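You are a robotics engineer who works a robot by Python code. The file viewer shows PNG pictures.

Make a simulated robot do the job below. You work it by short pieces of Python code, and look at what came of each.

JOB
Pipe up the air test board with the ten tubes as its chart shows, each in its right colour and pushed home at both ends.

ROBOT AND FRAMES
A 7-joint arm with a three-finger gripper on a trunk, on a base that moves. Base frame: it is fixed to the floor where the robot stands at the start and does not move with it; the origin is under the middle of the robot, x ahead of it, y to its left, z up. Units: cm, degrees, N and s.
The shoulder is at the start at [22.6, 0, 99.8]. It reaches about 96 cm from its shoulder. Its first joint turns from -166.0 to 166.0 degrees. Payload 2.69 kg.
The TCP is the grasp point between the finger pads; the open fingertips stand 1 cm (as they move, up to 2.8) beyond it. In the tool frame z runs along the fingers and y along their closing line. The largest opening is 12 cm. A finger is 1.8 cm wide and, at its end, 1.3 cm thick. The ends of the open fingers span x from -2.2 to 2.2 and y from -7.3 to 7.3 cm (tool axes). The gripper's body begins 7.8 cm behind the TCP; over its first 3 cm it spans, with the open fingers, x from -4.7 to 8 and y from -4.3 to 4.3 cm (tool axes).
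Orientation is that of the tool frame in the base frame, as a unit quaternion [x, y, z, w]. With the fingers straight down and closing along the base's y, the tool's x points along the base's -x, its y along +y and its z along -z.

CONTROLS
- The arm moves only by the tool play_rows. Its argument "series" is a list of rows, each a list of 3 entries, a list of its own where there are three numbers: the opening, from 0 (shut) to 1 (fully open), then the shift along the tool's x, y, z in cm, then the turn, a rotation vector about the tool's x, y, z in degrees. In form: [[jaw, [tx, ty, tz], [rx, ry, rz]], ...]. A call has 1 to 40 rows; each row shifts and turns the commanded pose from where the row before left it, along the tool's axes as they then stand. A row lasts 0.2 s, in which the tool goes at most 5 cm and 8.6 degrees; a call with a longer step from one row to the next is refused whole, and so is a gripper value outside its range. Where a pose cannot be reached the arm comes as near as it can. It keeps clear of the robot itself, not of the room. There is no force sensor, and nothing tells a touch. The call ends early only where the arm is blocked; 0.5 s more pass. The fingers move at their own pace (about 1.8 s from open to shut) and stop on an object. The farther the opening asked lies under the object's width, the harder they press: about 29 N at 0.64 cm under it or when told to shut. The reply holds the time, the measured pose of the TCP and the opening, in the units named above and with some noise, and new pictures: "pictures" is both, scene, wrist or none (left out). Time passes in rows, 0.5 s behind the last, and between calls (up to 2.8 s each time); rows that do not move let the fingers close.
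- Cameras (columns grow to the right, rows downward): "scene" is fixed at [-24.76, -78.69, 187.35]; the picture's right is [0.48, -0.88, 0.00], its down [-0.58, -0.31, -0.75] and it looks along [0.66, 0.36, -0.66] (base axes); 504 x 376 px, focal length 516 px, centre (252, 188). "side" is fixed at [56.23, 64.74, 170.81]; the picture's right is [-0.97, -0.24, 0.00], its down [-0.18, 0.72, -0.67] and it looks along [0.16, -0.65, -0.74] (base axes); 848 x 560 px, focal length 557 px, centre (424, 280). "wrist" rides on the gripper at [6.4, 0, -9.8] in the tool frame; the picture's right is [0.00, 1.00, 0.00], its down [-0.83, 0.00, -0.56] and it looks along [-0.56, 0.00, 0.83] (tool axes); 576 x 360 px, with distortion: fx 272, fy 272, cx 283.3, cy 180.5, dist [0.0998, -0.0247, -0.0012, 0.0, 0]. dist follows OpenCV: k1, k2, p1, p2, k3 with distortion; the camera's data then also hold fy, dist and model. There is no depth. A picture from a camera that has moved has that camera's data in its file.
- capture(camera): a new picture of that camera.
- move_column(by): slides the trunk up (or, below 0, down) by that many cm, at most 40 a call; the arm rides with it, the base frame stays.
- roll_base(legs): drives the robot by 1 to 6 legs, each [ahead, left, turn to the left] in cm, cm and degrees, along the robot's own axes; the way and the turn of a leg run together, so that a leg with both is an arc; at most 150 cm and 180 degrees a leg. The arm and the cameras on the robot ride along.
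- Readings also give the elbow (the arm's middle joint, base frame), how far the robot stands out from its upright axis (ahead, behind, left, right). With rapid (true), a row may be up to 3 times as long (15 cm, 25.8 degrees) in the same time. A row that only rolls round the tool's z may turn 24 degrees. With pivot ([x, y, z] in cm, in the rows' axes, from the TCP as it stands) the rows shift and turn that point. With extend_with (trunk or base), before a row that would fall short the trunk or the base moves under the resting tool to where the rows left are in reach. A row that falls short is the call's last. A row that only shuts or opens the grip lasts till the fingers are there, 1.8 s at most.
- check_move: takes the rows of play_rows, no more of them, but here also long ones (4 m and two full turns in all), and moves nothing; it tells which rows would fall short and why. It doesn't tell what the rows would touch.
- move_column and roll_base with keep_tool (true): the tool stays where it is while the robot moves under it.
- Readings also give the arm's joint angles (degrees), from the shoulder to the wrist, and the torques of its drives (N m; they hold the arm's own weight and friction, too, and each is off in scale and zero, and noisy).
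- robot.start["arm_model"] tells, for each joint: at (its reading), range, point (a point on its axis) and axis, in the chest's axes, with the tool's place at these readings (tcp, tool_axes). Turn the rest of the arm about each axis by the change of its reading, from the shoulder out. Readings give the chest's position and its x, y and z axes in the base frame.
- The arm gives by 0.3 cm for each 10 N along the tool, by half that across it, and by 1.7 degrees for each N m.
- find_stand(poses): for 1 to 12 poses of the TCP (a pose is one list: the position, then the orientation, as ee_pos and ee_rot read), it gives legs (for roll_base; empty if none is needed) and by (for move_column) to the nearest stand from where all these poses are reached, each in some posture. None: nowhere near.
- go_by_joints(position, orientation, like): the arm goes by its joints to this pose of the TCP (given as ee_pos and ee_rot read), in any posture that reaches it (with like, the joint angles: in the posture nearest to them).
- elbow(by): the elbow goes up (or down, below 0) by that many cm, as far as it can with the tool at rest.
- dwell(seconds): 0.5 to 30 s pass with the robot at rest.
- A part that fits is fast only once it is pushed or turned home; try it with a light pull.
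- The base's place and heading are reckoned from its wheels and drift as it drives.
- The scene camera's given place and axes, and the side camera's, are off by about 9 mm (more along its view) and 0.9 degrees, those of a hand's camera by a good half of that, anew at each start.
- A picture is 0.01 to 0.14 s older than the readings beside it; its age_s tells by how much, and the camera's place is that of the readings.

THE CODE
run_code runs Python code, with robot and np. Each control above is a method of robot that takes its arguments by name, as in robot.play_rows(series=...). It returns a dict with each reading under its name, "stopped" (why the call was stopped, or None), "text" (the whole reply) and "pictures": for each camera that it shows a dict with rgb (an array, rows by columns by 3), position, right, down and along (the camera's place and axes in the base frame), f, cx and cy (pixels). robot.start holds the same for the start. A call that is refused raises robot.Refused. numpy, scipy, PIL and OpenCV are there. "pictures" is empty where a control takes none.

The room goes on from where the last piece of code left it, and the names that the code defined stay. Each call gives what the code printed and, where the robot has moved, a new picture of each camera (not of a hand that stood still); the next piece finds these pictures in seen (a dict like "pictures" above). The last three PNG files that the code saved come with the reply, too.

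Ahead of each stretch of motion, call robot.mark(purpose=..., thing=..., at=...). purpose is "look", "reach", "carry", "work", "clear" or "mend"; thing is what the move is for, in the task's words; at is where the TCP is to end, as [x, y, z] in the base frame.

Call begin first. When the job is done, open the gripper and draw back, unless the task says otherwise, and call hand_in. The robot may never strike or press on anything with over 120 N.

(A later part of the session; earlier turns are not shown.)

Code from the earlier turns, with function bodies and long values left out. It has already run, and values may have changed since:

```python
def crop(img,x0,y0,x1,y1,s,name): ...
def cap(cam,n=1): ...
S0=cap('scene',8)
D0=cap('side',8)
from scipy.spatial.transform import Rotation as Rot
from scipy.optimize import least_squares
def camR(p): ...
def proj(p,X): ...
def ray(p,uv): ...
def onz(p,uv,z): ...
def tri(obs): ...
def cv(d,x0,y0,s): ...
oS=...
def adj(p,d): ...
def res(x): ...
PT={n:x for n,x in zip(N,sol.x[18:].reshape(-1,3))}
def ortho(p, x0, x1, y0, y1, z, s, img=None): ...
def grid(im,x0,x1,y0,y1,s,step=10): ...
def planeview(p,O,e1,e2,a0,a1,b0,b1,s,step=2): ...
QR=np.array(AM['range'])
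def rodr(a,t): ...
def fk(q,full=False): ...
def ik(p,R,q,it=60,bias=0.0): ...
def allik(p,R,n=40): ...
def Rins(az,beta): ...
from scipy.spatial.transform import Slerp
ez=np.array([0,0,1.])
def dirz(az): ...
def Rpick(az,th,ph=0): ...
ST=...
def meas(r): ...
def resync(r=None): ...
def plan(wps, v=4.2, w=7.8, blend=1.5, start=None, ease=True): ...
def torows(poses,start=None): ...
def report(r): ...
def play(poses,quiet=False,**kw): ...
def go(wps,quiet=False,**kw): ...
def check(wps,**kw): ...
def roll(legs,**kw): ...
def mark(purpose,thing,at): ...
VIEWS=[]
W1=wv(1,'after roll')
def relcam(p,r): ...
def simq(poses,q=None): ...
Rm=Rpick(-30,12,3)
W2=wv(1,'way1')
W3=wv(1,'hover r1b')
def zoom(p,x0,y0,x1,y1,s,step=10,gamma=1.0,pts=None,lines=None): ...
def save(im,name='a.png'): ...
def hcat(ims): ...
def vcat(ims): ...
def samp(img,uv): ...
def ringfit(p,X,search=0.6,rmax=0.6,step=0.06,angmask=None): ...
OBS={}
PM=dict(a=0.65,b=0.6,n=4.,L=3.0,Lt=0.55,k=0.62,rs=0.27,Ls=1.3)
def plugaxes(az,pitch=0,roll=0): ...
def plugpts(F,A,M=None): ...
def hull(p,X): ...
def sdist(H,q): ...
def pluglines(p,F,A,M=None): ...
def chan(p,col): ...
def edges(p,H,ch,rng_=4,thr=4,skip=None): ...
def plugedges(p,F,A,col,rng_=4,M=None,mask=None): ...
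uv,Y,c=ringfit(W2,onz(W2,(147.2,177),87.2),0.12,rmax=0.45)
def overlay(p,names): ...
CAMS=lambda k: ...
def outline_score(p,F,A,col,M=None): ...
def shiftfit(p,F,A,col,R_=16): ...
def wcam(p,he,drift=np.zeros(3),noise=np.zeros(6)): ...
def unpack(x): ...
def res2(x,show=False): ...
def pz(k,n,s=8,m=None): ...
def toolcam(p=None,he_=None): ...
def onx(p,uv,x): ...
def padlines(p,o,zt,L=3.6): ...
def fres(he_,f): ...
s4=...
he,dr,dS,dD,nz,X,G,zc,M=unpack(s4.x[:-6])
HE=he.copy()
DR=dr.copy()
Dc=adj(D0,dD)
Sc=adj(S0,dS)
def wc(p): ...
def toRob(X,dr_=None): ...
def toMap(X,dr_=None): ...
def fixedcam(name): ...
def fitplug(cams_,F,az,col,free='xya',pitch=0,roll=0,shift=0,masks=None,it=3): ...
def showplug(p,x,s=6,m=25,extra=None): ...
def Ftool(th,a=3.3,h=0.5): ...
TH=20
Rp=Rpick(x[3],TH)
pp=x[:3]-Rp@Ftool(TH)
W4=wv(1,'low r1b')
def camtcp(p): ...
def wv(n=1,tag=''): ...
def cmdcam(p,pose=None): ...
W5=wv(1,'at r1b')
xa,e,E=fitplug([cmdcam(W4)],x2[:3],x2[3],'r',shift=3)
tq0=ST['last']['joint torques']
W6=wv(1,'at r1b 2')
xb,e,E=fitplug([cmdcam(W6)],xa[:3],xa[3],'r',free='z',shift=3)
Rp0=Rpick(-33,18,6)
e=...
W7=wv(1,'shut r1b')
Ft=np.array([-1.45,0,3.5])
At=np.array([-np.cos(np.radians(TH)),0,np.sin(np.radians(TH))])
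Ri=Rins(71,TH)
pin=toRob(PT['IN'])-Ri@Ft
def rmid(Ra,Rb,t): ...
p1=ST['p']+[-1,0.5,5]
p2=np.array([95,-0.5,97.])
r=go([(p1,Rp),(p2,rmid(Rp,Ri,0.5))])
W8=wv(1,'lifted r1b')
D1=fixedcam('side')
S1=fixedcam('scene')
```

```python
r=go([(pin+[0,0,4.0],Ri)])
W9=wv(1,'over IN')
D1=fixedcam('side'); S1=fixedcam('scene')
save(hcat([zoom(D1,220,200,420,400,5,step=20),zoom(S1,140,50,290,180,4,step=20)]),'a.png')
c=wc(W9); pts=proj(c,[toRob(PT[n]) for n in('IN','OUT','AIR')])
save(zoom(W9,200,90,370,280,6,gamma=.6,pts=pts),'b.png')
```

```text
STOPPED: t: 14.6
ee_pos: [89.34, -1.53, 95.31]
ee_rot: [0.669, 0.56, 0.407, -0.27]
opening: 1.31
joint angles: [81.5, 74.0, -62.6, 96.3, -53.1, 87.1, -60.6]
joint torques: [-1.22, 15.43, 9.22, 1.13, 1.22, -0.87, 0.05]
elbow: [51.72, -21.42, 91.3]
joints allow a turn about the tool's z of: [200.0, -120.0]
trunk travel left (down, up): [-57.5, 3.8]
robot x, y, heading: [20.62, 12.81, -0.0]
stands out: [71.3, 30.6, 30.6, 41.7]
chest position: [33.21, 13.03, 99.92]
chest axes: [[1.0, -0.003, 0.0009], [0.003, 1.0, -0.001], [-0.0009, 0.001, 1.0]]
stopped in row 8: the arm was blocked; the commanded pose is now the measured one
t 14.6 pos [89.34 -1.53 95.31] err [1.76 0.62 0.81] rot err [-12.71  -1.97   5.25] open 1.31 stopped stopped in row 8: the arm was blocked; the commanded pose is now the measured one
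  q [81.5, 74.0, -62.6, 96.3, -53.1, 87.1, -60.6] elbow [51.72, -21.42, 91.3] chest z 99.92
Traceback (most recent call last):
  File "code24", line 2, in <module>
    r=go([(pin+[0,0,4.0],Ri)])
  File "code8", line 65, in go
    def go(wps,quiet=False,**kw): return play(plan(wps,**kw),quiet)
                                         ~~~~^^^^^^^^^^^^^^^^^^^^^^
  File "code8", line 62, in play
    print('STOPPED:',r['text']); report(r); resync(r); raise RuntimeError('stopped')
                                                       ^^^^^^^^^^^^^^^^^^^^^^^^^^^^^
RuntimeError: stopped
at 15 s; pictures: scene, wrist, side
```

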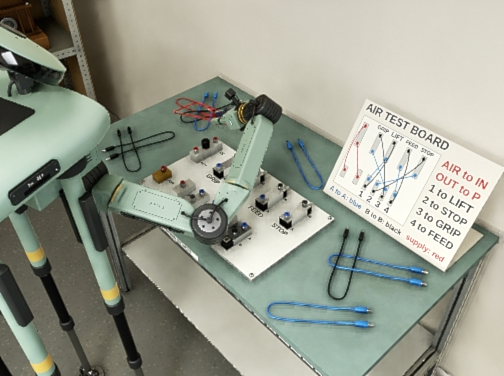

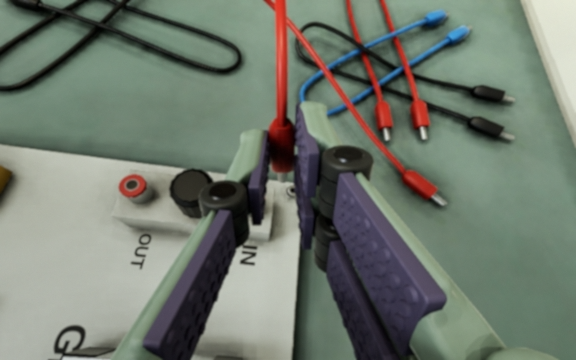

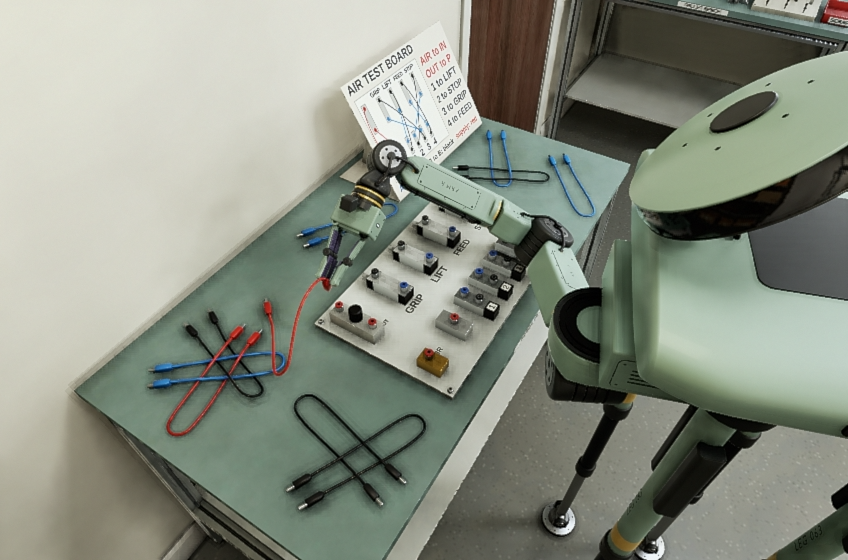

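```python
S1=fixedcam('scene'); D1=fixedcam('side')
save(hcat([zoom(S1,150,160,290,280,6,step=20),zoom(D1,440,190,600,330,5,step=20)]),'a.png')
def chest(r=None):
    r=r or ST['last']; A=np.array(r['chest axes']).T; U,_,V=np.linalg.svd(A); return np.array(r['chest position']),U@V
def jac(q):
    pp,RR,pts,ax=fk(q,True); return np.r_[np.cross(ax,pp-pts).T,25*ax.T]
def family(p,R,q,C=None,A=None,n=60,step=4):
    if C is None: C,A=chest()
    p,R=A.T@(p-C),A.T@R; q,e=ik(p,R,q); out=[q]
    for sg in (1,-1):
        qq=q.copy(); nv0=None; L=[]
        for i in range(n):
            nv=np.linalg.svd(jac(qq))[2][-1]
            if nv0 is None: nv=nv*sg
            elif nv@nv0<0: nv=-nv
            nv0=nv; qn=qq+step*nv
            if (qn<QR[:,0]).any() or (qn>QR[:,1]).any(): break
            qq,e=ik(p,R,qn); 
            if e>0.1: break
            L.append(qq)
        out=out+L if sg==1 else L[::-1]+out
    return [(q,A@fk(q,True)[2][3]+C) for q in out]
for q,el in family(pin,Ri,ST['last']['joint angles'])[::4]: print(q,el)
Q=[np.array(v['last']['joint angles']) for v in (W1,W2,W3,W6,W8)]+[np.array(ST['last']['joint angles'])]
def simpath(qa,targets,Wt,g=0,qpref=None,n=12):
    q=qa.copy(); p0,R0=fk(q)
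    for (p1,R1) in targets:
        for t in np.linspace(0,1,n+1)[1:]:
            p=p0+(p1-p0)*t; R=rmid(R0,R1,t)
            for k in range(2):
                pp_,RR=fk(q); e=np.r_[p-pp_,25*Rot.from_matrix(R@RR.T).as_rotvec()]; J=jac(q); Jw=J*Wt
                q=q+np.degrees(Wt*(Jw.T@np.linalg.solve(Jw@Jw.T+1e-3*np.eye(6),e)))
        p0,R0=p1,R1
    return q
for a,b in zip(Q[:-1],Q[1:]):
    qs=simpath(a,[fk(b)],np.ones(7)); print(b,qs-b,fk(b,True)[2][3][2]-fk(qs,True)[2][3][2])
```

```text
[  81.97  123.11 -126.37   99.74   25.02   67.27 -121.21] [ 50.29 -17.6  117.88]
[  86.3   117.18 -118.27   99.74   16.17   64.8  -114.02] [ 48.31 -19.52 114.93]
[  89.54  110.72 -110.96   99.74    6.79   63.38 -106.29] [ 46.66 -21.09 111.53]
[  91.81  103.88 -104.23   99.74   -2.89   63.13  -98.25] [ 45.4  -22.25 107.76]
[ 93.23  96.72 -97.81  99.74 -12.64  64.12 -90.18] [ 44.57 -22.95 103.7 ]
[ 93.83  89.26 -91.46  99.74 -22.26  66.37 -82.32] [ 44.21 -23.16  99.41]
[ 93.59  81.54 -84.92  99.73 -31.54  69.87 -74.91] [ 44.38 -22.81  94.98]
[ 92.38  73.7  -77.96  99.73 -40.31  74.53 -68.17] [ 45.11 -21.89  90.57]
[ 90.04  65.95 -70.35  99.73 -48.41  80.16 -62.27] [ 46.42 -20.39  86.38]
[ 86.39  58.65 -61.91  99.73 -55.73  86.46 -57.33] [ 48.22 -18.39  82.66]
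[ 81.36  52.2  -52.57  99.73 -62.22  93.03 -53.38] [ 50.38 -16.05  79.6 ]
[ 75.01  46.92 -42.4   99.73 -67.93  99.52 -50.35] [ 52.71 -13.56  77.28]
[ 67.6   42.97 -31.61  99.73 -72.98 105.7  -48.11] [ 55.05 -11.08  75.67]
[ 59.45  40.32 -20.44  99.73 -77.54 111.52 -46.49] [57.34 -8.68 74.66]
[ 74.3 108.5 -57.4 123.5 -67.6 101.  -93.4] [-6.81 -9.5   4.62 -0.   -5.08 10.89  4.09] 5.486794505513533
[  65.7   99.2  -79.3  101.8  -93.8   87.1 -108.9] [-0.02 -0.12  0.1   0.   -0.1   0.12 -0.01] 0.06867854441456611
[ 57.8 100.8 -88.2  97.7 -99.1  91.8 -85.3] [-0.02 -0.47  0.4   0.   -0.41  0.46 -0.08] 0.2632752102680582
[ 67.3  93.1 -66.2  86.7 -65.9  96.7 -74.2] [ 0.19  0.44 -0.49  0.    0.48 -0.43 -0.2 ] -0.24546687718725346
[ 81.5  74.  -62.6  96.3 -53.1  87.1 -60.6] [ 0.1   0.19 -0.22  0.    0.2  -0.17 -0.13] -0.10447043444526827
at 15 s; pictures: a.png
```

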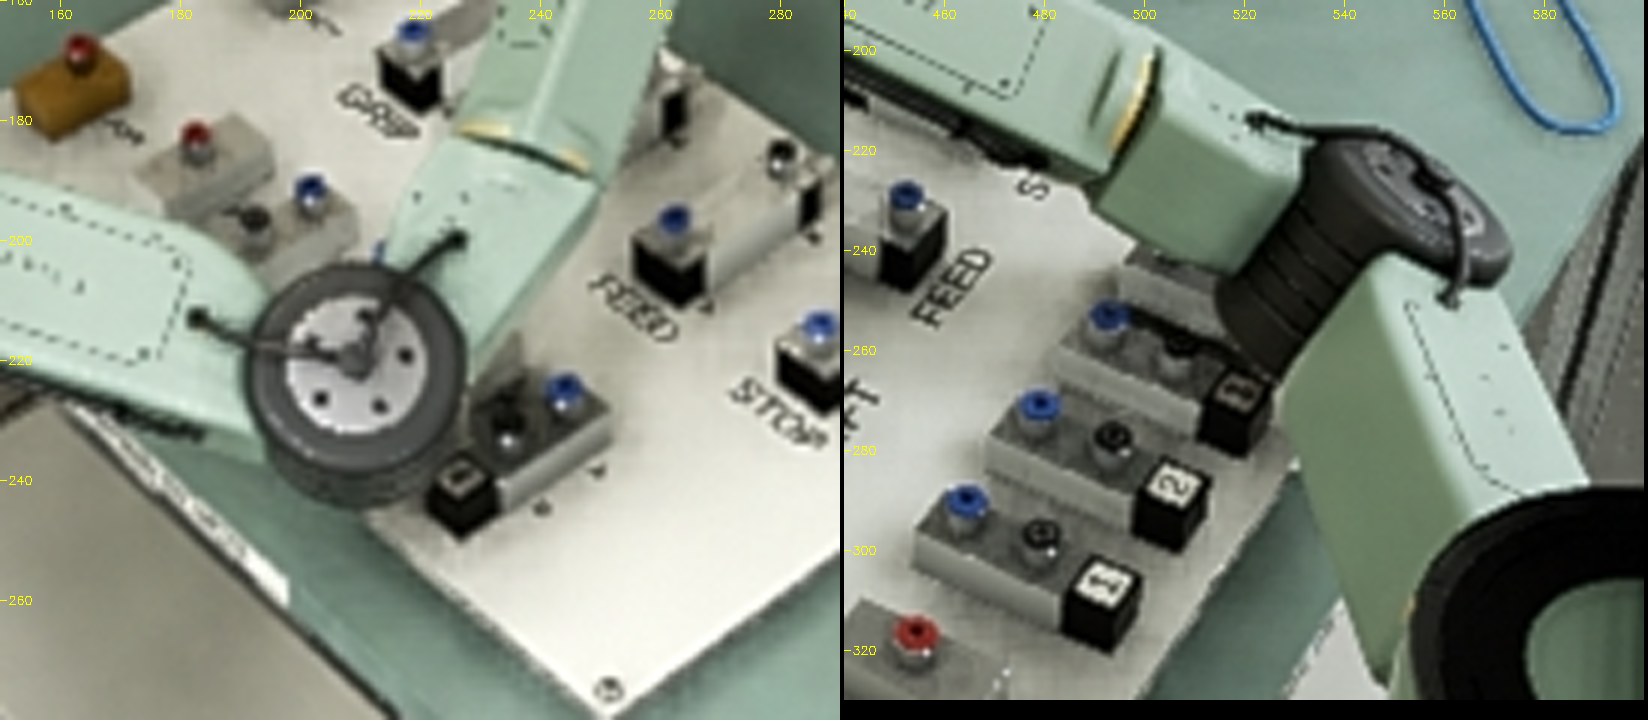

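```python
UU=dirz(-18.6); WW=dirz(71.4)
def uw(X): X=np.array(X); return np.array([X@UU,X@WW,X[2]])
def fromuw(u,w,z): return u*UU+w*WW+z*ez
def simrows(poses,q=None,C=None,A=None,sub=3):
    if C is None: C,A=chest()
    q=np.array(ST['last']['joint angles'] if q is None else q,float); p0,R0=fk(q); out=[]
    for p1,R1,j in poses:
        p1,R1=A.T@(p1-C),A.T@R1; rv=Rot.from_matrix(R0.T@R1).as_rotvec()
        for t in np.linspace(0,1,sub+1)[1:]:
            p=p0+(p1-p0)*t; R=R0@Rot.from_rotvec(rv*t).as_matrix()
            for k in range(2):
                pp_,RR,pts,ax=fk(q,True); e=np.r_[p-pp_,25*Rot.from_matrix(R@RR.T).as_rotvec()]; J=np.r_[np.cross(ax,pp_-pts).T,25*ax.T]
                q=q+np.degrees(J.T@np.linalg.solve(J@J.T+0.05*np.eye(6),e))
        pp_,RR,pts,ax=fk(q,True); out.append((q.copy(),pts@A.T+C,np.linalg.norm(pp_-p1))); p0,R0=p1,R1
    return out
def simsum(sim,show=True):
    Qs=np.array([s[0] for s in sim]); El=np.array([s[1][3] for s in sim]); mg=np.minimum(Qs-QR[:,0],QR[:,1]-Qs)
    if show: print('  sim: min elbow z %.1f, end elbow %s, end q %s, margins %s, reach err %.2f'%(El[:,2].min(),El[-1],Qs[-1].round(0),mg.min(0).round(0),max(s[2] for s in sim)))
    return El[:,2].min(),mg.min(0),max(s[2] for s in sim)
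def go(wps,quiet=False,minel=100,minm=3,**kw):
    ps=plan(wps,**kw); ze,mg,er=simsum(simrows(ps),not quiet)
    if ze<minel or mg.min()<minm or er>0.3: raise RuntimeError('path refused by my own test: elbow %.1f margins %s err %.2f'%(ze,mg,er))
    return play(ps,quiet)
def elbow(by):
    r=robot.elbow(by=by); ST['last']=r; report(r); return r
mark('mend','red tube',ST['p'])
r=elbow(24)
simsum(simrows(plan([(pin+[0,0,4.0],Ri),(pin,Ri)])))
```

```text
t 17.1 pos [89.53 -1.59 95.25] err [ 0.19 -0.06 -0.06] rot err [-0.05 -0.03  0.08] open 1.31 stopped None
  q [87.4, 112.7, -99.5, 96.4, -7.8, 66.4, -95.3] elbow [47.92, -20.46, 113.2] chest z 100.0
  sim: min elbow z 107.3, end elbow [ 45.27 -22.55 107.27], end q [  92.  103. -103.  100.   -4.   63.  -97.], margins [ 72.  13.  44.  47. 157.  49.  75.], reach err 0.00
at 17 s; pictures: scene, wrist, side
```

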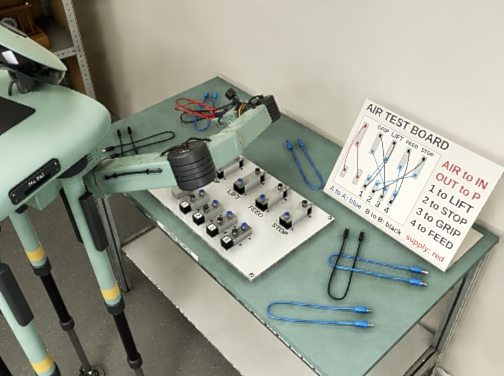

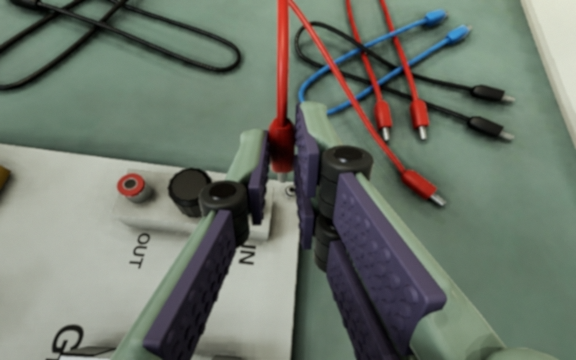

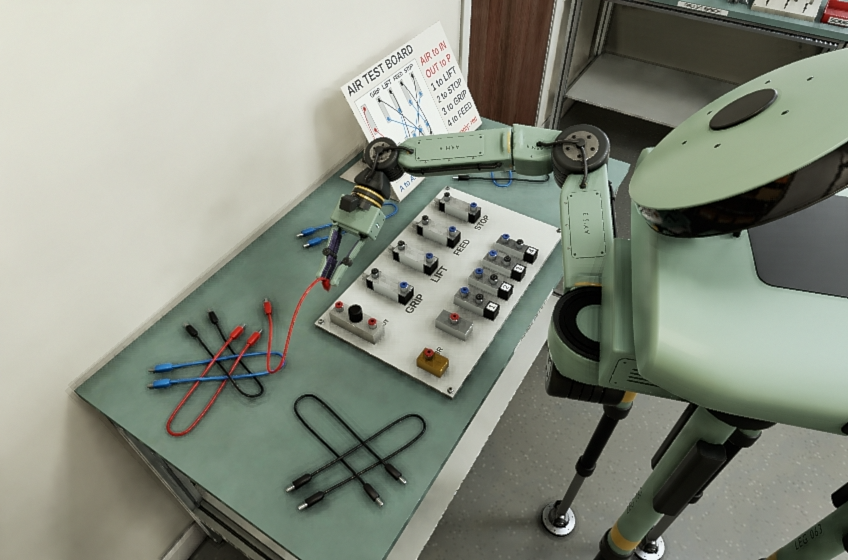

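```python
D1=cap('side'); q=dict(Dc); q['rgb']=D1['rgb']
print({n:(ringfit(q,PT[n],0.2,0.55)[1]-PT[n])[:2].round(2).tolist() for n in('AIR','P','1A','2A','3A','GA','LA','FA','SA','OUT')})
Wx=wv(1,'near IN')
mark('carry','red tube',pin)
r=go([(pin+[0,0,4.0],Ri)])
W9=wv(1,'over IN')
D1=fixedcam('side'); S1=fixedcam('scene')
save(hcat([zoom(D1,220,200,420,400,5,step=20),zoom(S1,140,50,290,180,4,step=20)]),'a.png')
c=wc(W9); pts=proj(c,[toRob(PT[n]) for n in('IN','OUT','AIR')])
save(zoom(W9,200,90,370,280,6,gamma=.6,pts=pts),'b.png')
```

```text
{'AIR': [0.01, -0.03], 'P': [0.02, -0.02], '1A': [-0.01, -0.01], '2A': [-0.0, -0.02], '3A': [0.0, -0.0], 'GA': [0.01, 0.01], 'LA': [-0.0, -0.01], 'FA': [-0.04, 0.01], 'SA': [-0.03, 0.08], 'OUT': [-0.03, -0.02]}
  view 9 near IN cam-cmd [ 0.09 -0.28 -0.08] [-0.05 -0.01  0.25]
  sim: min elbow z 109.4, end elbow [ 44.87 -22.06 109.39], end q [  93.  106. -100.  100.   -2.   65.  -94.], margins [ 71.  12.  47.  47. 157.  49.  77.], reach err 0.00
t 18.2 pos [87.75 -2.2  94.41] err [ 0.17 -0.05 -0.09] rot err [ 0.03 -0.1   0.55] open 1.31 stopped None
  q [92.9, 103.8, -97.8, 99.3, -5.1, 65.3, -91.9] elbow [45.0, -22.4, 108.22] chest z 99.76
  view 10 over IN cam-cmd [-0.   -0.4  -0.22] [ 0.02 -0.1   0.36]
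at 18 s; pictures: scene, wrist, side, a.png, b.png
```

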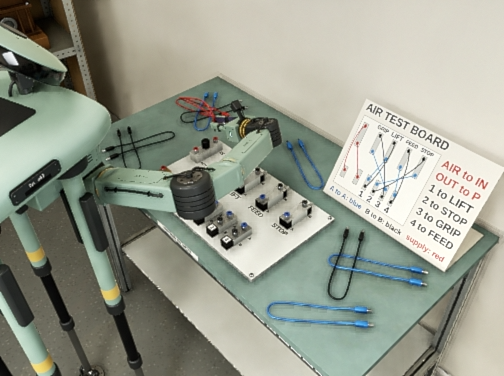

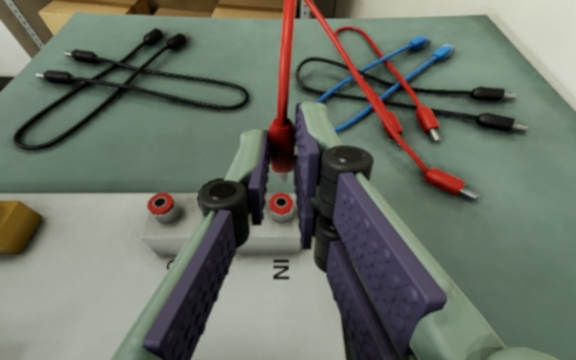

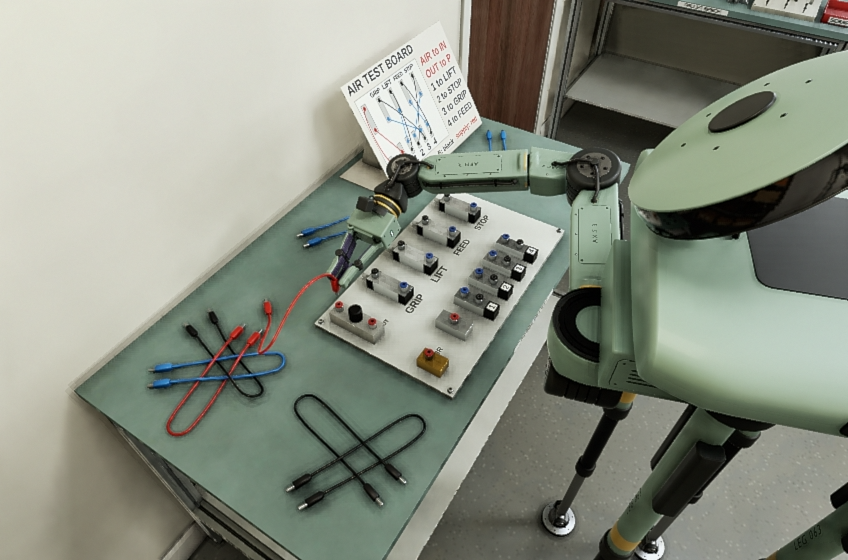

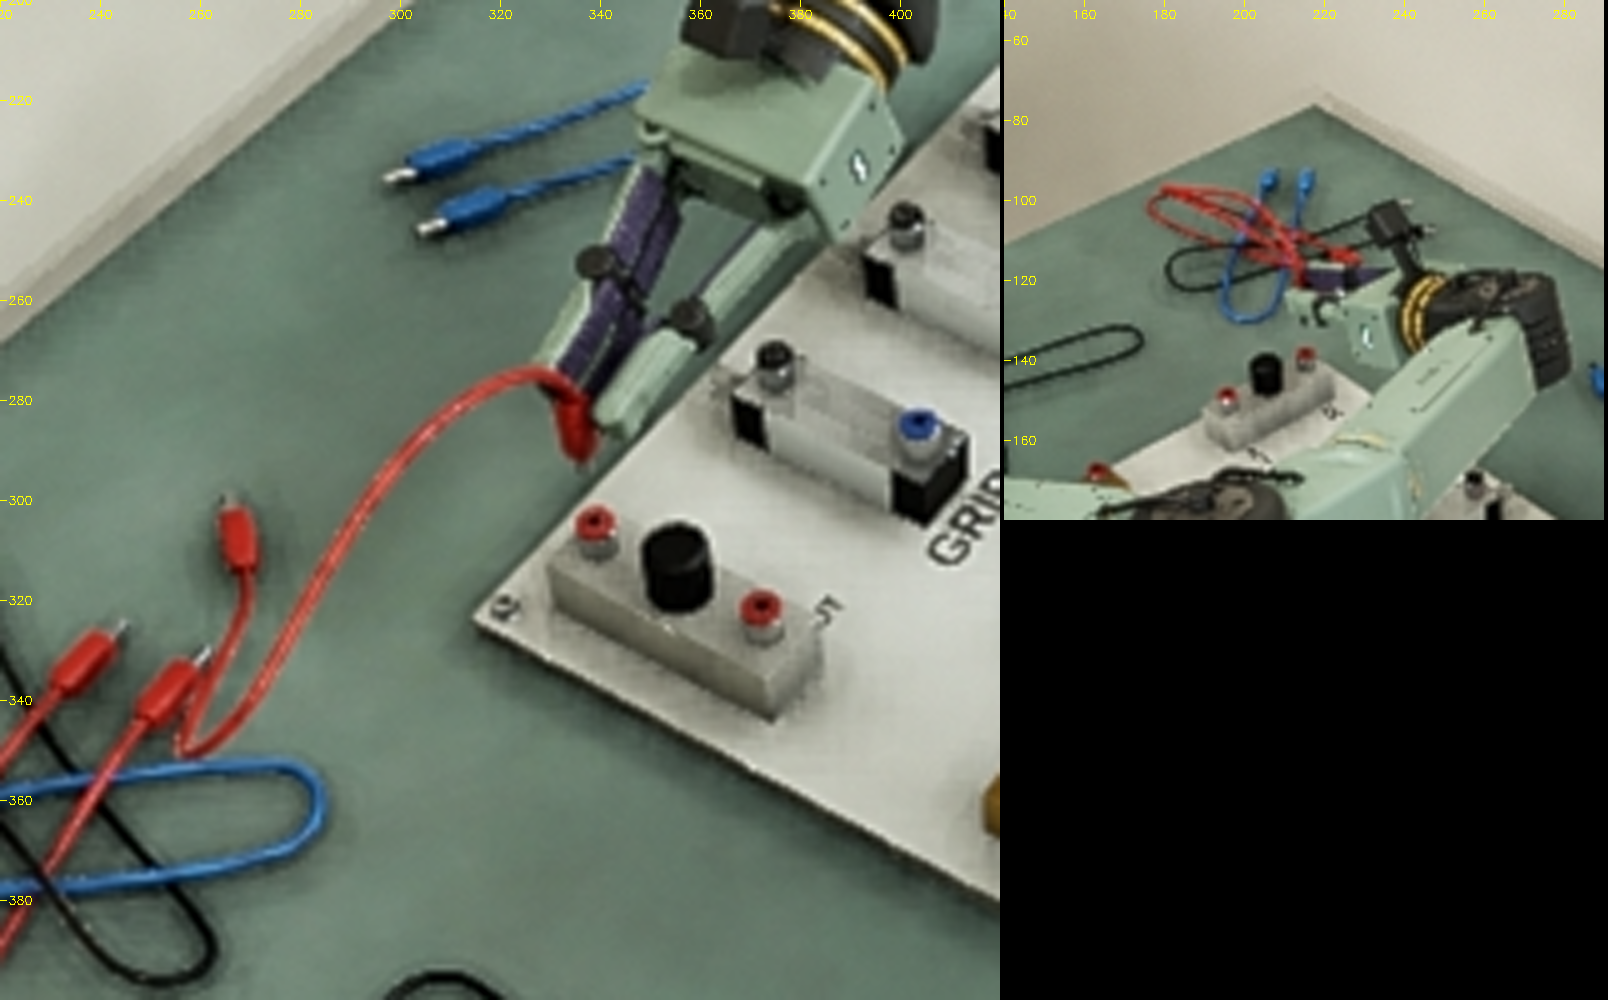

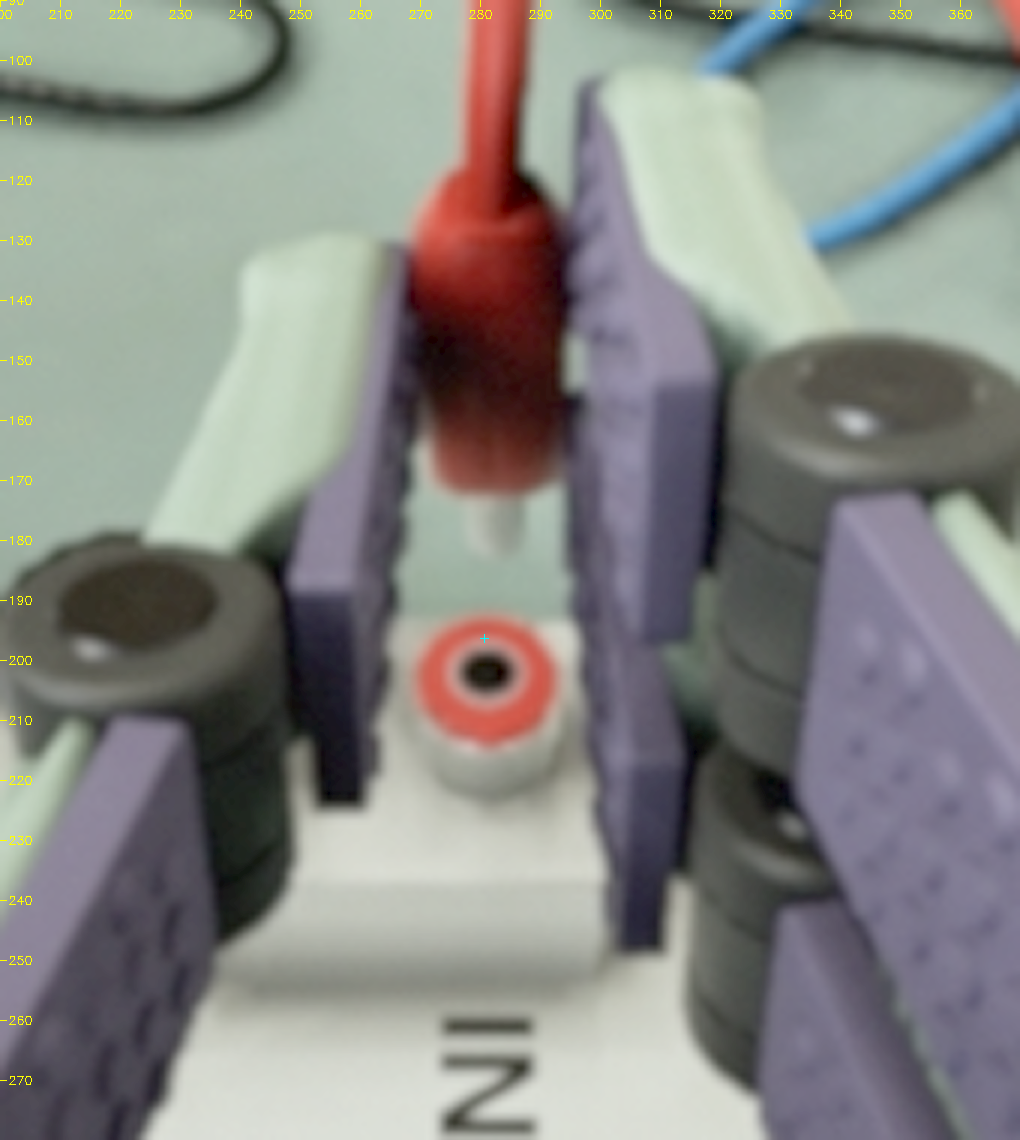

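```python
PM.update(a=0.65,b=0.57,n=5,L=3.0,Lt=0.57,k=0.6,rs=0.27,Ls=1.55)
PORTS=['AIR','P','IN','OUT']+[a+b for a in '1234GLFS' for b in 'AB']
for n in PORTS:
    if n[-1]=='B' or n=='4A':
        pass
def ringobs(vi,guess,rmax=0.55,search=0.15):
    p=wc(VIEWS[vi]); OBS.setdefault(vi,{}); ims=[]
    for n,g in guess.items():
        z=87.9 if n in('IN','OUT') else 87.7 if n[0] in 'GLFS' else 87.35
        uv,Y,c=ringfit(p,onz(p,g,z),search,rmax=rmax if n[-1]!='B' else 0.45,step=0.05); OBS[vi][n]=uv; print(vi,n,uv,round(c,3))
ringobs(8,{'OUT':(23,67),'IN':(167,134),'GB':(88,276)})
ringobs(9,{'OUT':(130,184)})
ringobs(10,{'OUT':(160,203),'IN':(281,202)})
save(hcat([zoom(VIEWS[8],205,105,245,145,10),zoom(VIEWS[8],70,255,110,295,10,pts=[OBS[8]['GB']],gamma=.6),zoom(VIEWS[9],270,170,310,210,10)]),'a.png')
OBS[8]['sFL']=np.array([226.,121.3])
# board model
BP0=dict(th=-18.55,uVA=65.1,uVB=61.65,wV=12.2,pV=6.17,uCA=76.0,uCB=83.25,wC=17.7,pC=9.76,uIN=83.8,uOUT=75.85,wR=28.8,uAIR=63.15,wAIR=28.9,uP=63.4,wP=19.15,zV=87.35,zC=87.73,zR=87.94,zA=87.4)
def board(B):
    U,W=dirz(B['th']),dirz(B['th']+90); o={}
    f=lambda u,w,z:u*U+w*W+z*ez
    for i in range(4):
        o['1234'[i]+'A']=f(B['uVA'],B['wV']-i*B['pV'],B['zV']); o['1234'[i]+'B']=f(B['uVB'],B['wV']-i*B['pV'],B['zV'])
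        o['GLFS'[i]+'A']=f(B['uCA'],B['wC']-i*B['pC'],B['zC']); o['GLFS'[i]+'B']=f(B['uCB'],B['wC']-i*B['pC'],B['zC'])
    o['IN']=f(B['uIN'],B['wR'],B['zR']); o['OUT']=f(B['uOUT'],B['wR'],B['zR']); o['AIR']=f(B['uAIR'],B['wAIR'],B['zA']); o['P']=f(B['uP'],B['wP'],B['zV'])
    return o
OBS['S']['GB']=oS['GB']+[-0.04,-0.19]; OBS['S']['LB']=oS['LB']+[.25,-.19]; OBS['S']['FB']=oS['FB']+[.11,-.4]; OBS['S']['SB']=oS['SB']+[-.18,-.33]; OBS['S']['1B']=oS['1B']+[0,-.28]; OBS['S']['4A']=oS['4A']+[.3,-.39]
def fullBA(show=True):
    global HE,Dc,Sc,PT,BP0,DRS
    vs=[k for k in OBS if isinstance(k,int) and len(OBS[k])]; eps=sorted({VIEWS[k]['epoch'] for k in vs}); bk=list(BP0); ex=['sFL','sFR','sNL']
    def un(x):
        i=0
        def take(n):
            nonlocal i; i+=n; return x[i-n:i]
        return take(6),take(6),take(6),take(6),dict(zip(bk,take(len(bk)))),take(9).reshape(3,3),take(3*len(eps)).reshape(-1,3),take(6*len(vs)).reshape(-1,6)
    def rs(x,sh=False):
        he,f,dS,dD,B,EX,drs,nz=un(x); Pn=board(B); Pn.update(dict(zip(ex,EX)))
        r=[he/.35,fres(he,f),dS/[.7,.7,.7,.6,.6,.6],dD/[.7,.7,.7,.6,.6,.6],(nz/([.1]*3+[.1]*3)).ravel(),drs[0]/.001,(np.diff(drs,axis=0)/.5).ravel(),(EX[:,2]-EX[:,2].mean())/.03]
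        for k,o in OBS.items():
            ns=[n for n in o if n in Pn]
            if not ns: continue
            c=adj(S0,dS) if k=='S' else adj(D0,dD) if k=='D' else wcam(VIEWS[k],he,drs[eps.index(VIEWS[k]['epoch'])],nz[vs.index(k)])
            e=proj(c,[Pn[n] for n in ns])-np.array([o[n] for n in ns]); r.append((e/np.array([0.6 if n[0]=='s' else 0.2 for n in ns])[:,None]).ravel())
            if sh: print(k,dict(zip(ns,np.round(np.linalg.norm(e,axis=1),2).tolist())),nz[vs.index(k)] if k in vs else '')
        return np.concatenate(r)
    x0=np.r_[HE,s4.x[-6:],dS,dD,[BP0[k] for k in bk],np.array([PT[n] for n in ex]).ravel(),np.array([DRS.get(e,DR) for e in eps]).ravel(),np.zeros(6*len(vs))]
    s=least_squares(rs,x0,loss='soft_l1',x_scale='jac',max_nfev=30); rs(s.x,show)
    he,f,dS_,dD_,B,EX,drs,nz=un(s.x); HE=he.copy(); Dc=adj(D0,dD_); Sc=adj(S0,dS_); BP0={k:float(v) for k,v in B.items()}; PT.update(board(B)); PT.update(dict(zip(ex,EX))); DRS.update(dict(zip(eps,drs)))
    print('cost',s.cost,'he',he,'drs',drs,{k:round(v,3) for k,v in BP0.items()})
DRS={0:np.zeros(3)}
fullBA(); DR=DRS[1]; print(toolcam(he_=HE)['position'])
```

```text
8 OUT [22.88 68.06] 0.006
8 IN [166.08 134.77] 0.013
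8 GB [ 84.47 279.5 ] 0.015
9 OUT [130.14 183.84] 0.011
10 OUT [159.85 202.36] 0.009
10 IN [281.25 202.07] 0.005
0 {'AIR': 0.01, 'OUT': 0.04, '1A': 0.14, '1B': 0.16, 'sNL': 0.4} [ 0.   -0.02  0.01 -0.01  0.02 -0.  ]
2 {'OUT': 0.1, 'IN': 0.12, 'GA': 0.09, 'GB': 0.08, 'sFL': 0.94} [-0.11 -0.07 -0.06  0.01  0.04  0.01]
D {'SA': 0.1, 'FA': 0.04, 'LA': 0.05, 'GA': 0.11, 'IN': 0.09, 'OUT': 0.05, 'AIR': 0.01, 'P': 0.06, '1A': 0.1, '2A': 0.06, '3A': 0.05, 'sFL': 0.4, 'sFR': 0.06, 'sNL': 0.82} 
S {'P': 0.11, '1A': 0.09, '2A': 0.13, '3A': 0.08, '4A': 0.09, 'GA': 0.16, 'LA': 0.16, 'FA': 0.25, 'SA': 0.26, 'sFR': 0.05, 'GB': 0.15, 'LB': 0.17, 'FB': 0.07, 'SB': 0.15, '1B': 0.11} 
8 {'OUT': 0.04, 'IN': 0.11, 'GB': 0.05, 'sFL': 0.35} [-0.01  0.02 -0.   -0.03 -0.01 -0.02]
9 {'OUT': 0.01} [ 0.02  0.01 -0.    0.   -0.01 -0.  ]
10 {'OUT': 0.02, 'IN': 0.02} [ 0.1   0.03  0.05  0.02 -0.02 -0.02]
cost 22.18867698311531 he [0.08 0.18 0.38 0.05 0.09 0.43] drs [[ 0.   -0.    0.  ]
 [ 0.47  0.07  0.24]] {'th': -18.623, 'uVA': 65.338, 'uVB': 61.932, 'wV': 12.115, 'pV': 6.244, 'uCA': 76.392, 'uCB': 83.633, 'wC': 17.637, 'pC': 9.847, 'uIN': 84.231, 'uOUT': 76.191, 'wR': 28.864, 'uAIR': 63.388, 'wAIR': 28.92, 'uP': 63.625, 'wP': 19.126, 'zV': 87.046, 'zC': 87.475, 'zR': 87.653, 'zA': 87.144}
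[ 6.14  0.01 -9.42]
at 18 s; pictures: a.png
```

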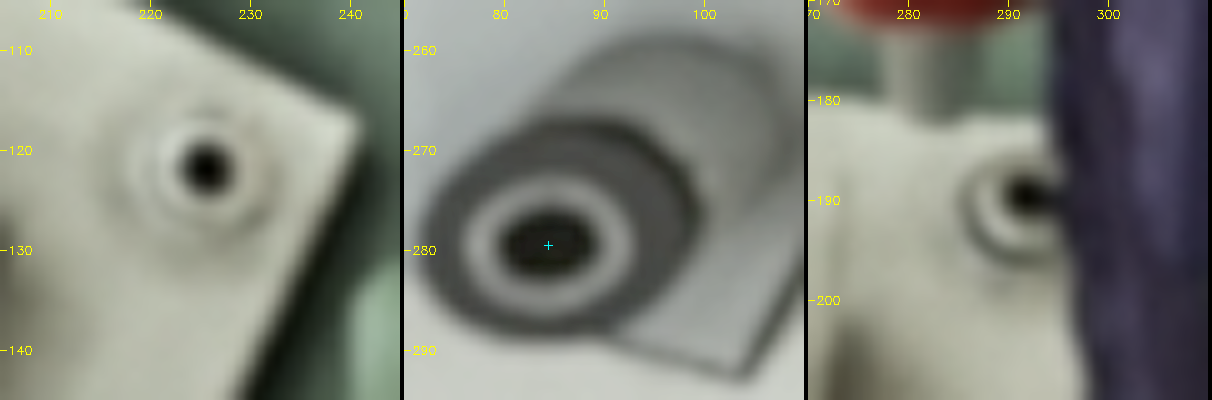

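```python
def pnp(p,obs,sp=0.15,sr=0.12,sxy=None,syaw=None):
    # true camera (map frame) from ring observations, with the reading as prior
    c0=wcam(p,HE,p.get('DR',DR) if p['epoch']!=ST['epoch'] else DR); ns=list(obs); sg=np.array([sxy or sp,sxy or sp,sp,sr,sr,syaw or sr])
    f=lambda d:np.r_[((proj(adj(c0,d),[PT[n] for n in ns])-np.array([obs[n] for n in ns]))/0.25).ravel(),d/sg]
    s=least_squares(f,np.zeros(6),loss='soft_l1'); c=adj(c0,s.x); tc=toolcam(p,HE); R=camR(c)@camR(tc).T; t=c['position']-R@tc['position']
    return c,t,R,s.x,np.abs(s.fun[:-6]).max()*.25
def mapcam(name):
    q=dict(Dc if name=='side' else Sc); q['rgb']=cap(name)['rgb']; return q
def intool(c,t,R):
    q=dict(c); q['position']=R.T@(c['position']-t)
    for k in('right','down','along'): q[k]=R.T@np.array(c[k])
    return q
# tool frame turned so that a held plug is described like one lying on a bench: G = level frame of the pick
def Gm(th): return Rpick(0,th)
def gcam(c,th):
    q=dict(c); Gq=Gm(th); q['position']=Gq@c['position']
    for k in('right','down','along'): q[k]=Gq@np.array(c[k])
    return q
c,t,R,d,e=pnp(W9,OBS[10]); print(d,e,'IN in tool',R.T@(PT['IN']-t),'vertical in tool',R.T@-ez)
Dm=mapcam('side'); cd=gcam(intool(Dm,t,R),TH); cw=gcam(toolcam(W9,HE),TH); cw7=gcam(toolcam(W7,HE),TH)
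Fg=Gm(TH)@Ft
xg,e,E=fitplug([cw,cw7,cd],Fg,0,'r',free='xyza',shift=2); print(xg,e,Gm(TH).T@xg[:3])
xg2,e,E=fitplug([cw,cw7],Fg,0,'r',free='xyza',shift=2); print(xg2,e,Gm(TH).T@xg2[:3])
save(hcat([showplug(cw7,xg,7,12),showplug(cw,xg,7,12),showplug(cd,xg,18,10)]),'a.png')
Fw=t+R@Gm(TH).T@xg[:3]; aw=R@At; print('tip - IN',uw(Fw+aw*1.55-PT['IN']),'axis',uw(aw))
```

```text
[ 0.1   0.04  0.05  0.01 -0.01 -0.01] 0.017630206759633893 IN in tool [-5.28 -0.08  5.06] vertical in tool [-0.94 -0.    0.34]
[ 2.69  0.   -2.95 -0.02  0.    0.  ] 0.6242283842310546 [-1.52  0.    3.69]
[ 2.75 -0.   -3.   -0.18  0.    0.  ] 0.6672100711701217 [-1.56 -0.    3.76]
tip - IN [ 0.08 -0.01  2.45] axis [ 0.  0. -1.]
at 19 s; pictures: a.png
```

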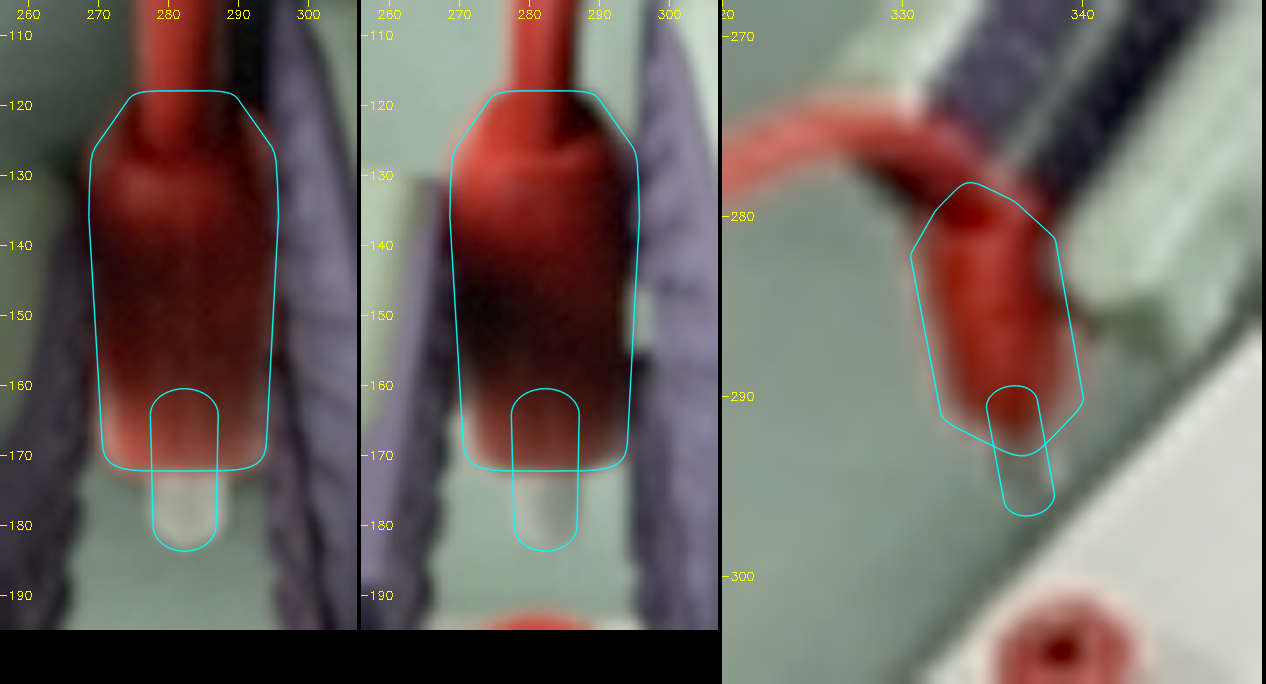

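```python
Ft=np.array([-1.5,0,3.62]); LS=1.55
def tiperr(p,port,others=(),show=True,search=0.3):
    c0=wcam(p,HE,DR); obs={}
    for n in [port]+list(others):
        uv,Y,cs=ringfit(c0,PT[n],search,rmax=0.45 if n[-1]=='B' else 0.55,step=0.06)
        print('  ring',n,uv,round(cs,3),end='')
        if cs<0.12: obs[n]=uv
    c,t,R,d,e=pnp(p,obs); Fw=t+R@Ft; aw=R@At; err=Fw+aw*LS-PT[port]
    print('\n  pnp',d,round(e,2),'tip-port (u,w,z)',uw(err),'axis',uw(aw))
    return err,c,t,R,obs
err,c,t,R,o=tiperr(W9,'IN',['OUT'])
mark('work','red tube',ST['p']-err-[0,0,1.5])
r=go([(ST['p']-err+[0,0,0.9],Ri)],v=1.0)
W10=wv(1,'mouth IN')
err,c,t,R,o=tiperr(W10,'IN',['OUT'])
Dm=mapcam('side')
save(hcat([zoom(W10,250,140,320,220,9,gamma=.6,pts=proj(c,[PT['IN']])),zoom(Dm,320,275,360,320,16)]),'a.png')
```

```text
ring IN [281.25 202.08] 0.005  ring OUT [159.86 202.37] 0.009
  pnp [ 0.1   0.04  0.05  0.01 -0.01 -0.01] 0.02 tip-port (u,w,z) [ 0.08 -0.06  2.49] axis [ 0.  0. -1.]
  sim: min elbow z 107.1, end elbow [ 44.69 -22.44 107.14], end q [ 93. 103. -99. 100.  -6.  64. -93.], margins [ 71.  20.  48.  47. 158.  50.  79.], reach err 0.00
t 19.8 pos [87.8  -2.05 92.91] err [0.27 0.02 0.  ] rot err [-0.22 -0.08  0.43] open 1.31 stopped None
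  q [92.7, 102.4, -98.9, 99.6, -6.4, 64.6, -92.7] elbow [45.15, -22.38, 106.75] chest z 99.76
  view 11 mouth IN cam-cmd [ 0.1  -0.24 -0.16] [-0.07 -0.16  0.38]
  ring IN [281.87 189.69] 0.039  ring OUT [150.6  189.45] 0.01
  pnp [ 0.03 -0.1  -0.   -0.02 -0.01  0.01] 0.04 tip-port (u,w,z) [0.03 0.02 0.89] axis [ 0. -0. -1.]
at 20 s; pictures: scene, wrist, side, a.png
```

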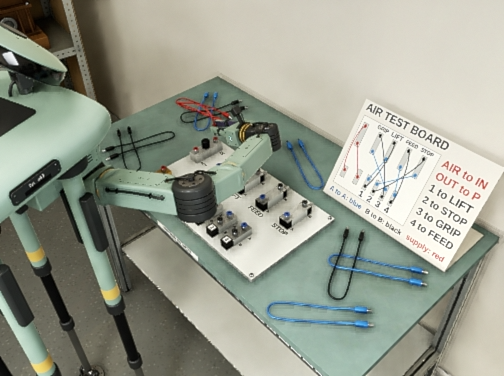

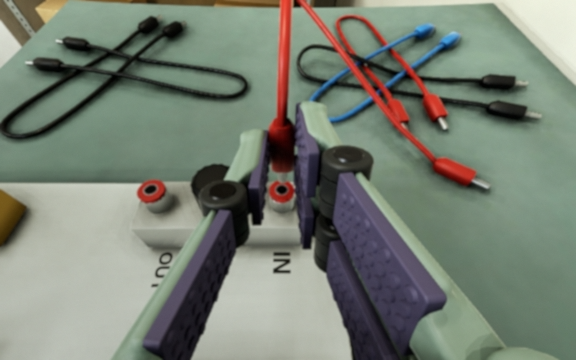

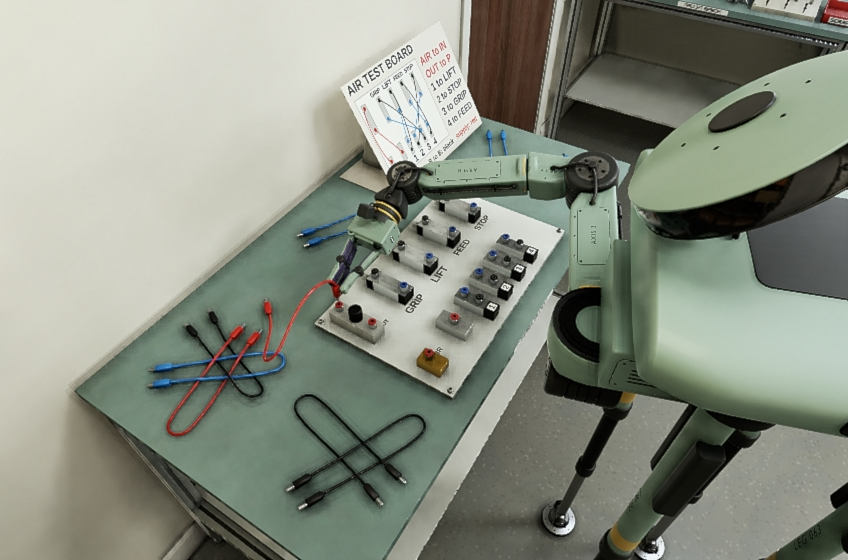

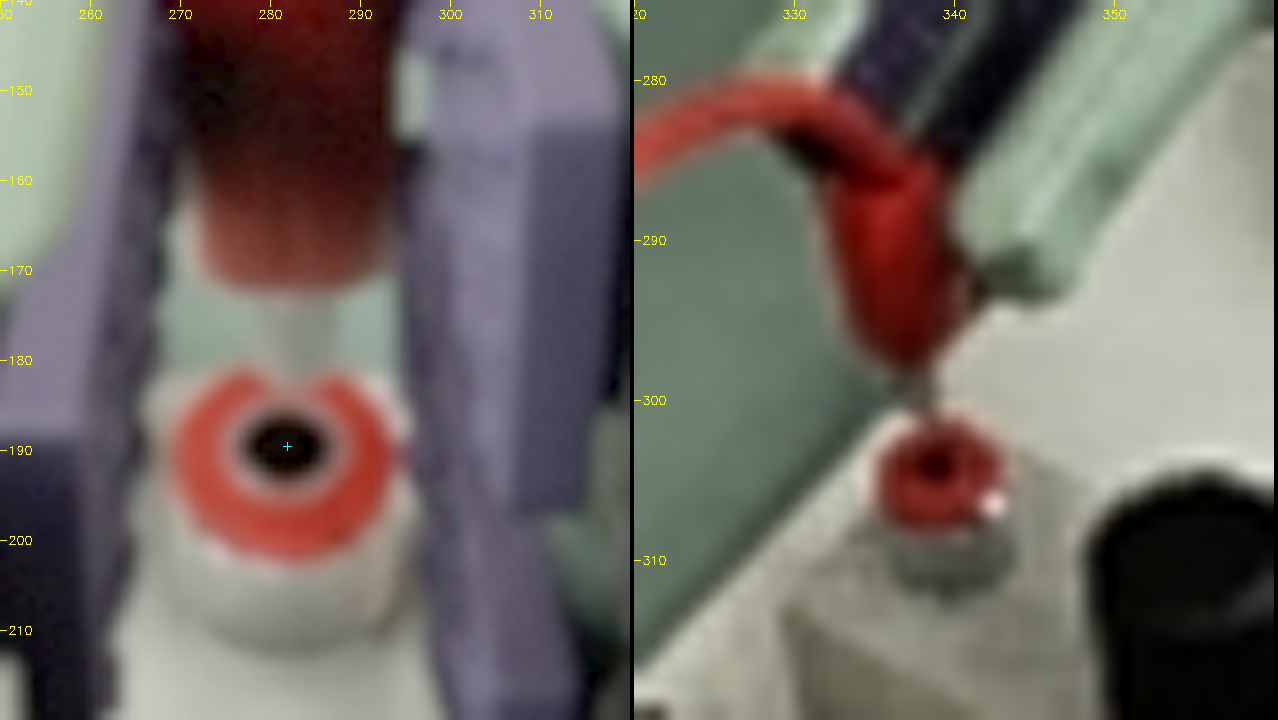

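```python
def force(r,r0):
    C,A=chest(r); pp_,RR,pts,ax=fk(np.array(r['joint angles']),True); P_=pp_+RR@Ft
    J=np.cross(ax,(P_-pts)/100); dt=np.array(r['joint torques'])-np.array(r0['joint torques']); sg=np.array([.6,.8,.6,.5,.12,.12,.08])
    F=np.linalg.lstsq(np.r_[J/sg[:,None],np.eye(3)/40],np.r_[dt/sg,0,0,0],rcond=None)[0]
    return uw(A@F)
def toolpose(p,names):
    c0=wcam(p,HE,DR); obs={}
    for n in names:
        uv,Y,cs=ringfit(c0,PT[n],0.3,rmax=0.45 if n[-1]=='B' else 0.55,step=0.06)
        if cs<0.12: obs[n]=uv
    return pnp(p,obs)
r0=ST['last']; pz0=ST['p']-err   # commanded pose with the tip at the mouth
r=go([(pz0+[0,0,-0.7],Ri)],v=0.5,ease=False,quiet=True); report(r); print('F',force(r,r0),r0['joint torques'],r['joint torques'])
W11=wv(1,'half IN'); c,t,R,d,e=toolpose(W11,['OUT']); print(uw(t+R@(Ft+At*LS)-PT['IN']))
Dm=mapcam('side')
save(hcat([zoom(W11,250,110,320,210,8,gamma=.6,pts=proj(c,[PT['IN']])),zoom(Dm,320,275,360,320,16)]),'a.png')
```

```text
t 21.0 pos [87.63 -2.15 91.38] err [ 0.13 -0.08  0.06] rot err [ 0.06 -0.31  0.42] open 1.31 stopped None
  q [92.7, 100.9, -99.9, 99.7, -7.5, 64.2, -93.5] elbow [45.07, -22.84, 105.93] chest z 99.77
F [-0.18 -0.93 -2.52] [-0.49, 16.87, 9.9, -3.24, 1.4, 0.17, -0.02] [0.31, 16.57, 8.62, -3.1, 0.75, 0.15, 0.0]
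  view 12 half IN cam-cmd [ 0.11 -0.48 -0.01] [ 0.06 -0.2   0.43]
[ 0.01 -0.04 -0.48]
at 21 s; pictures: scene, wrist, side, a.png
```

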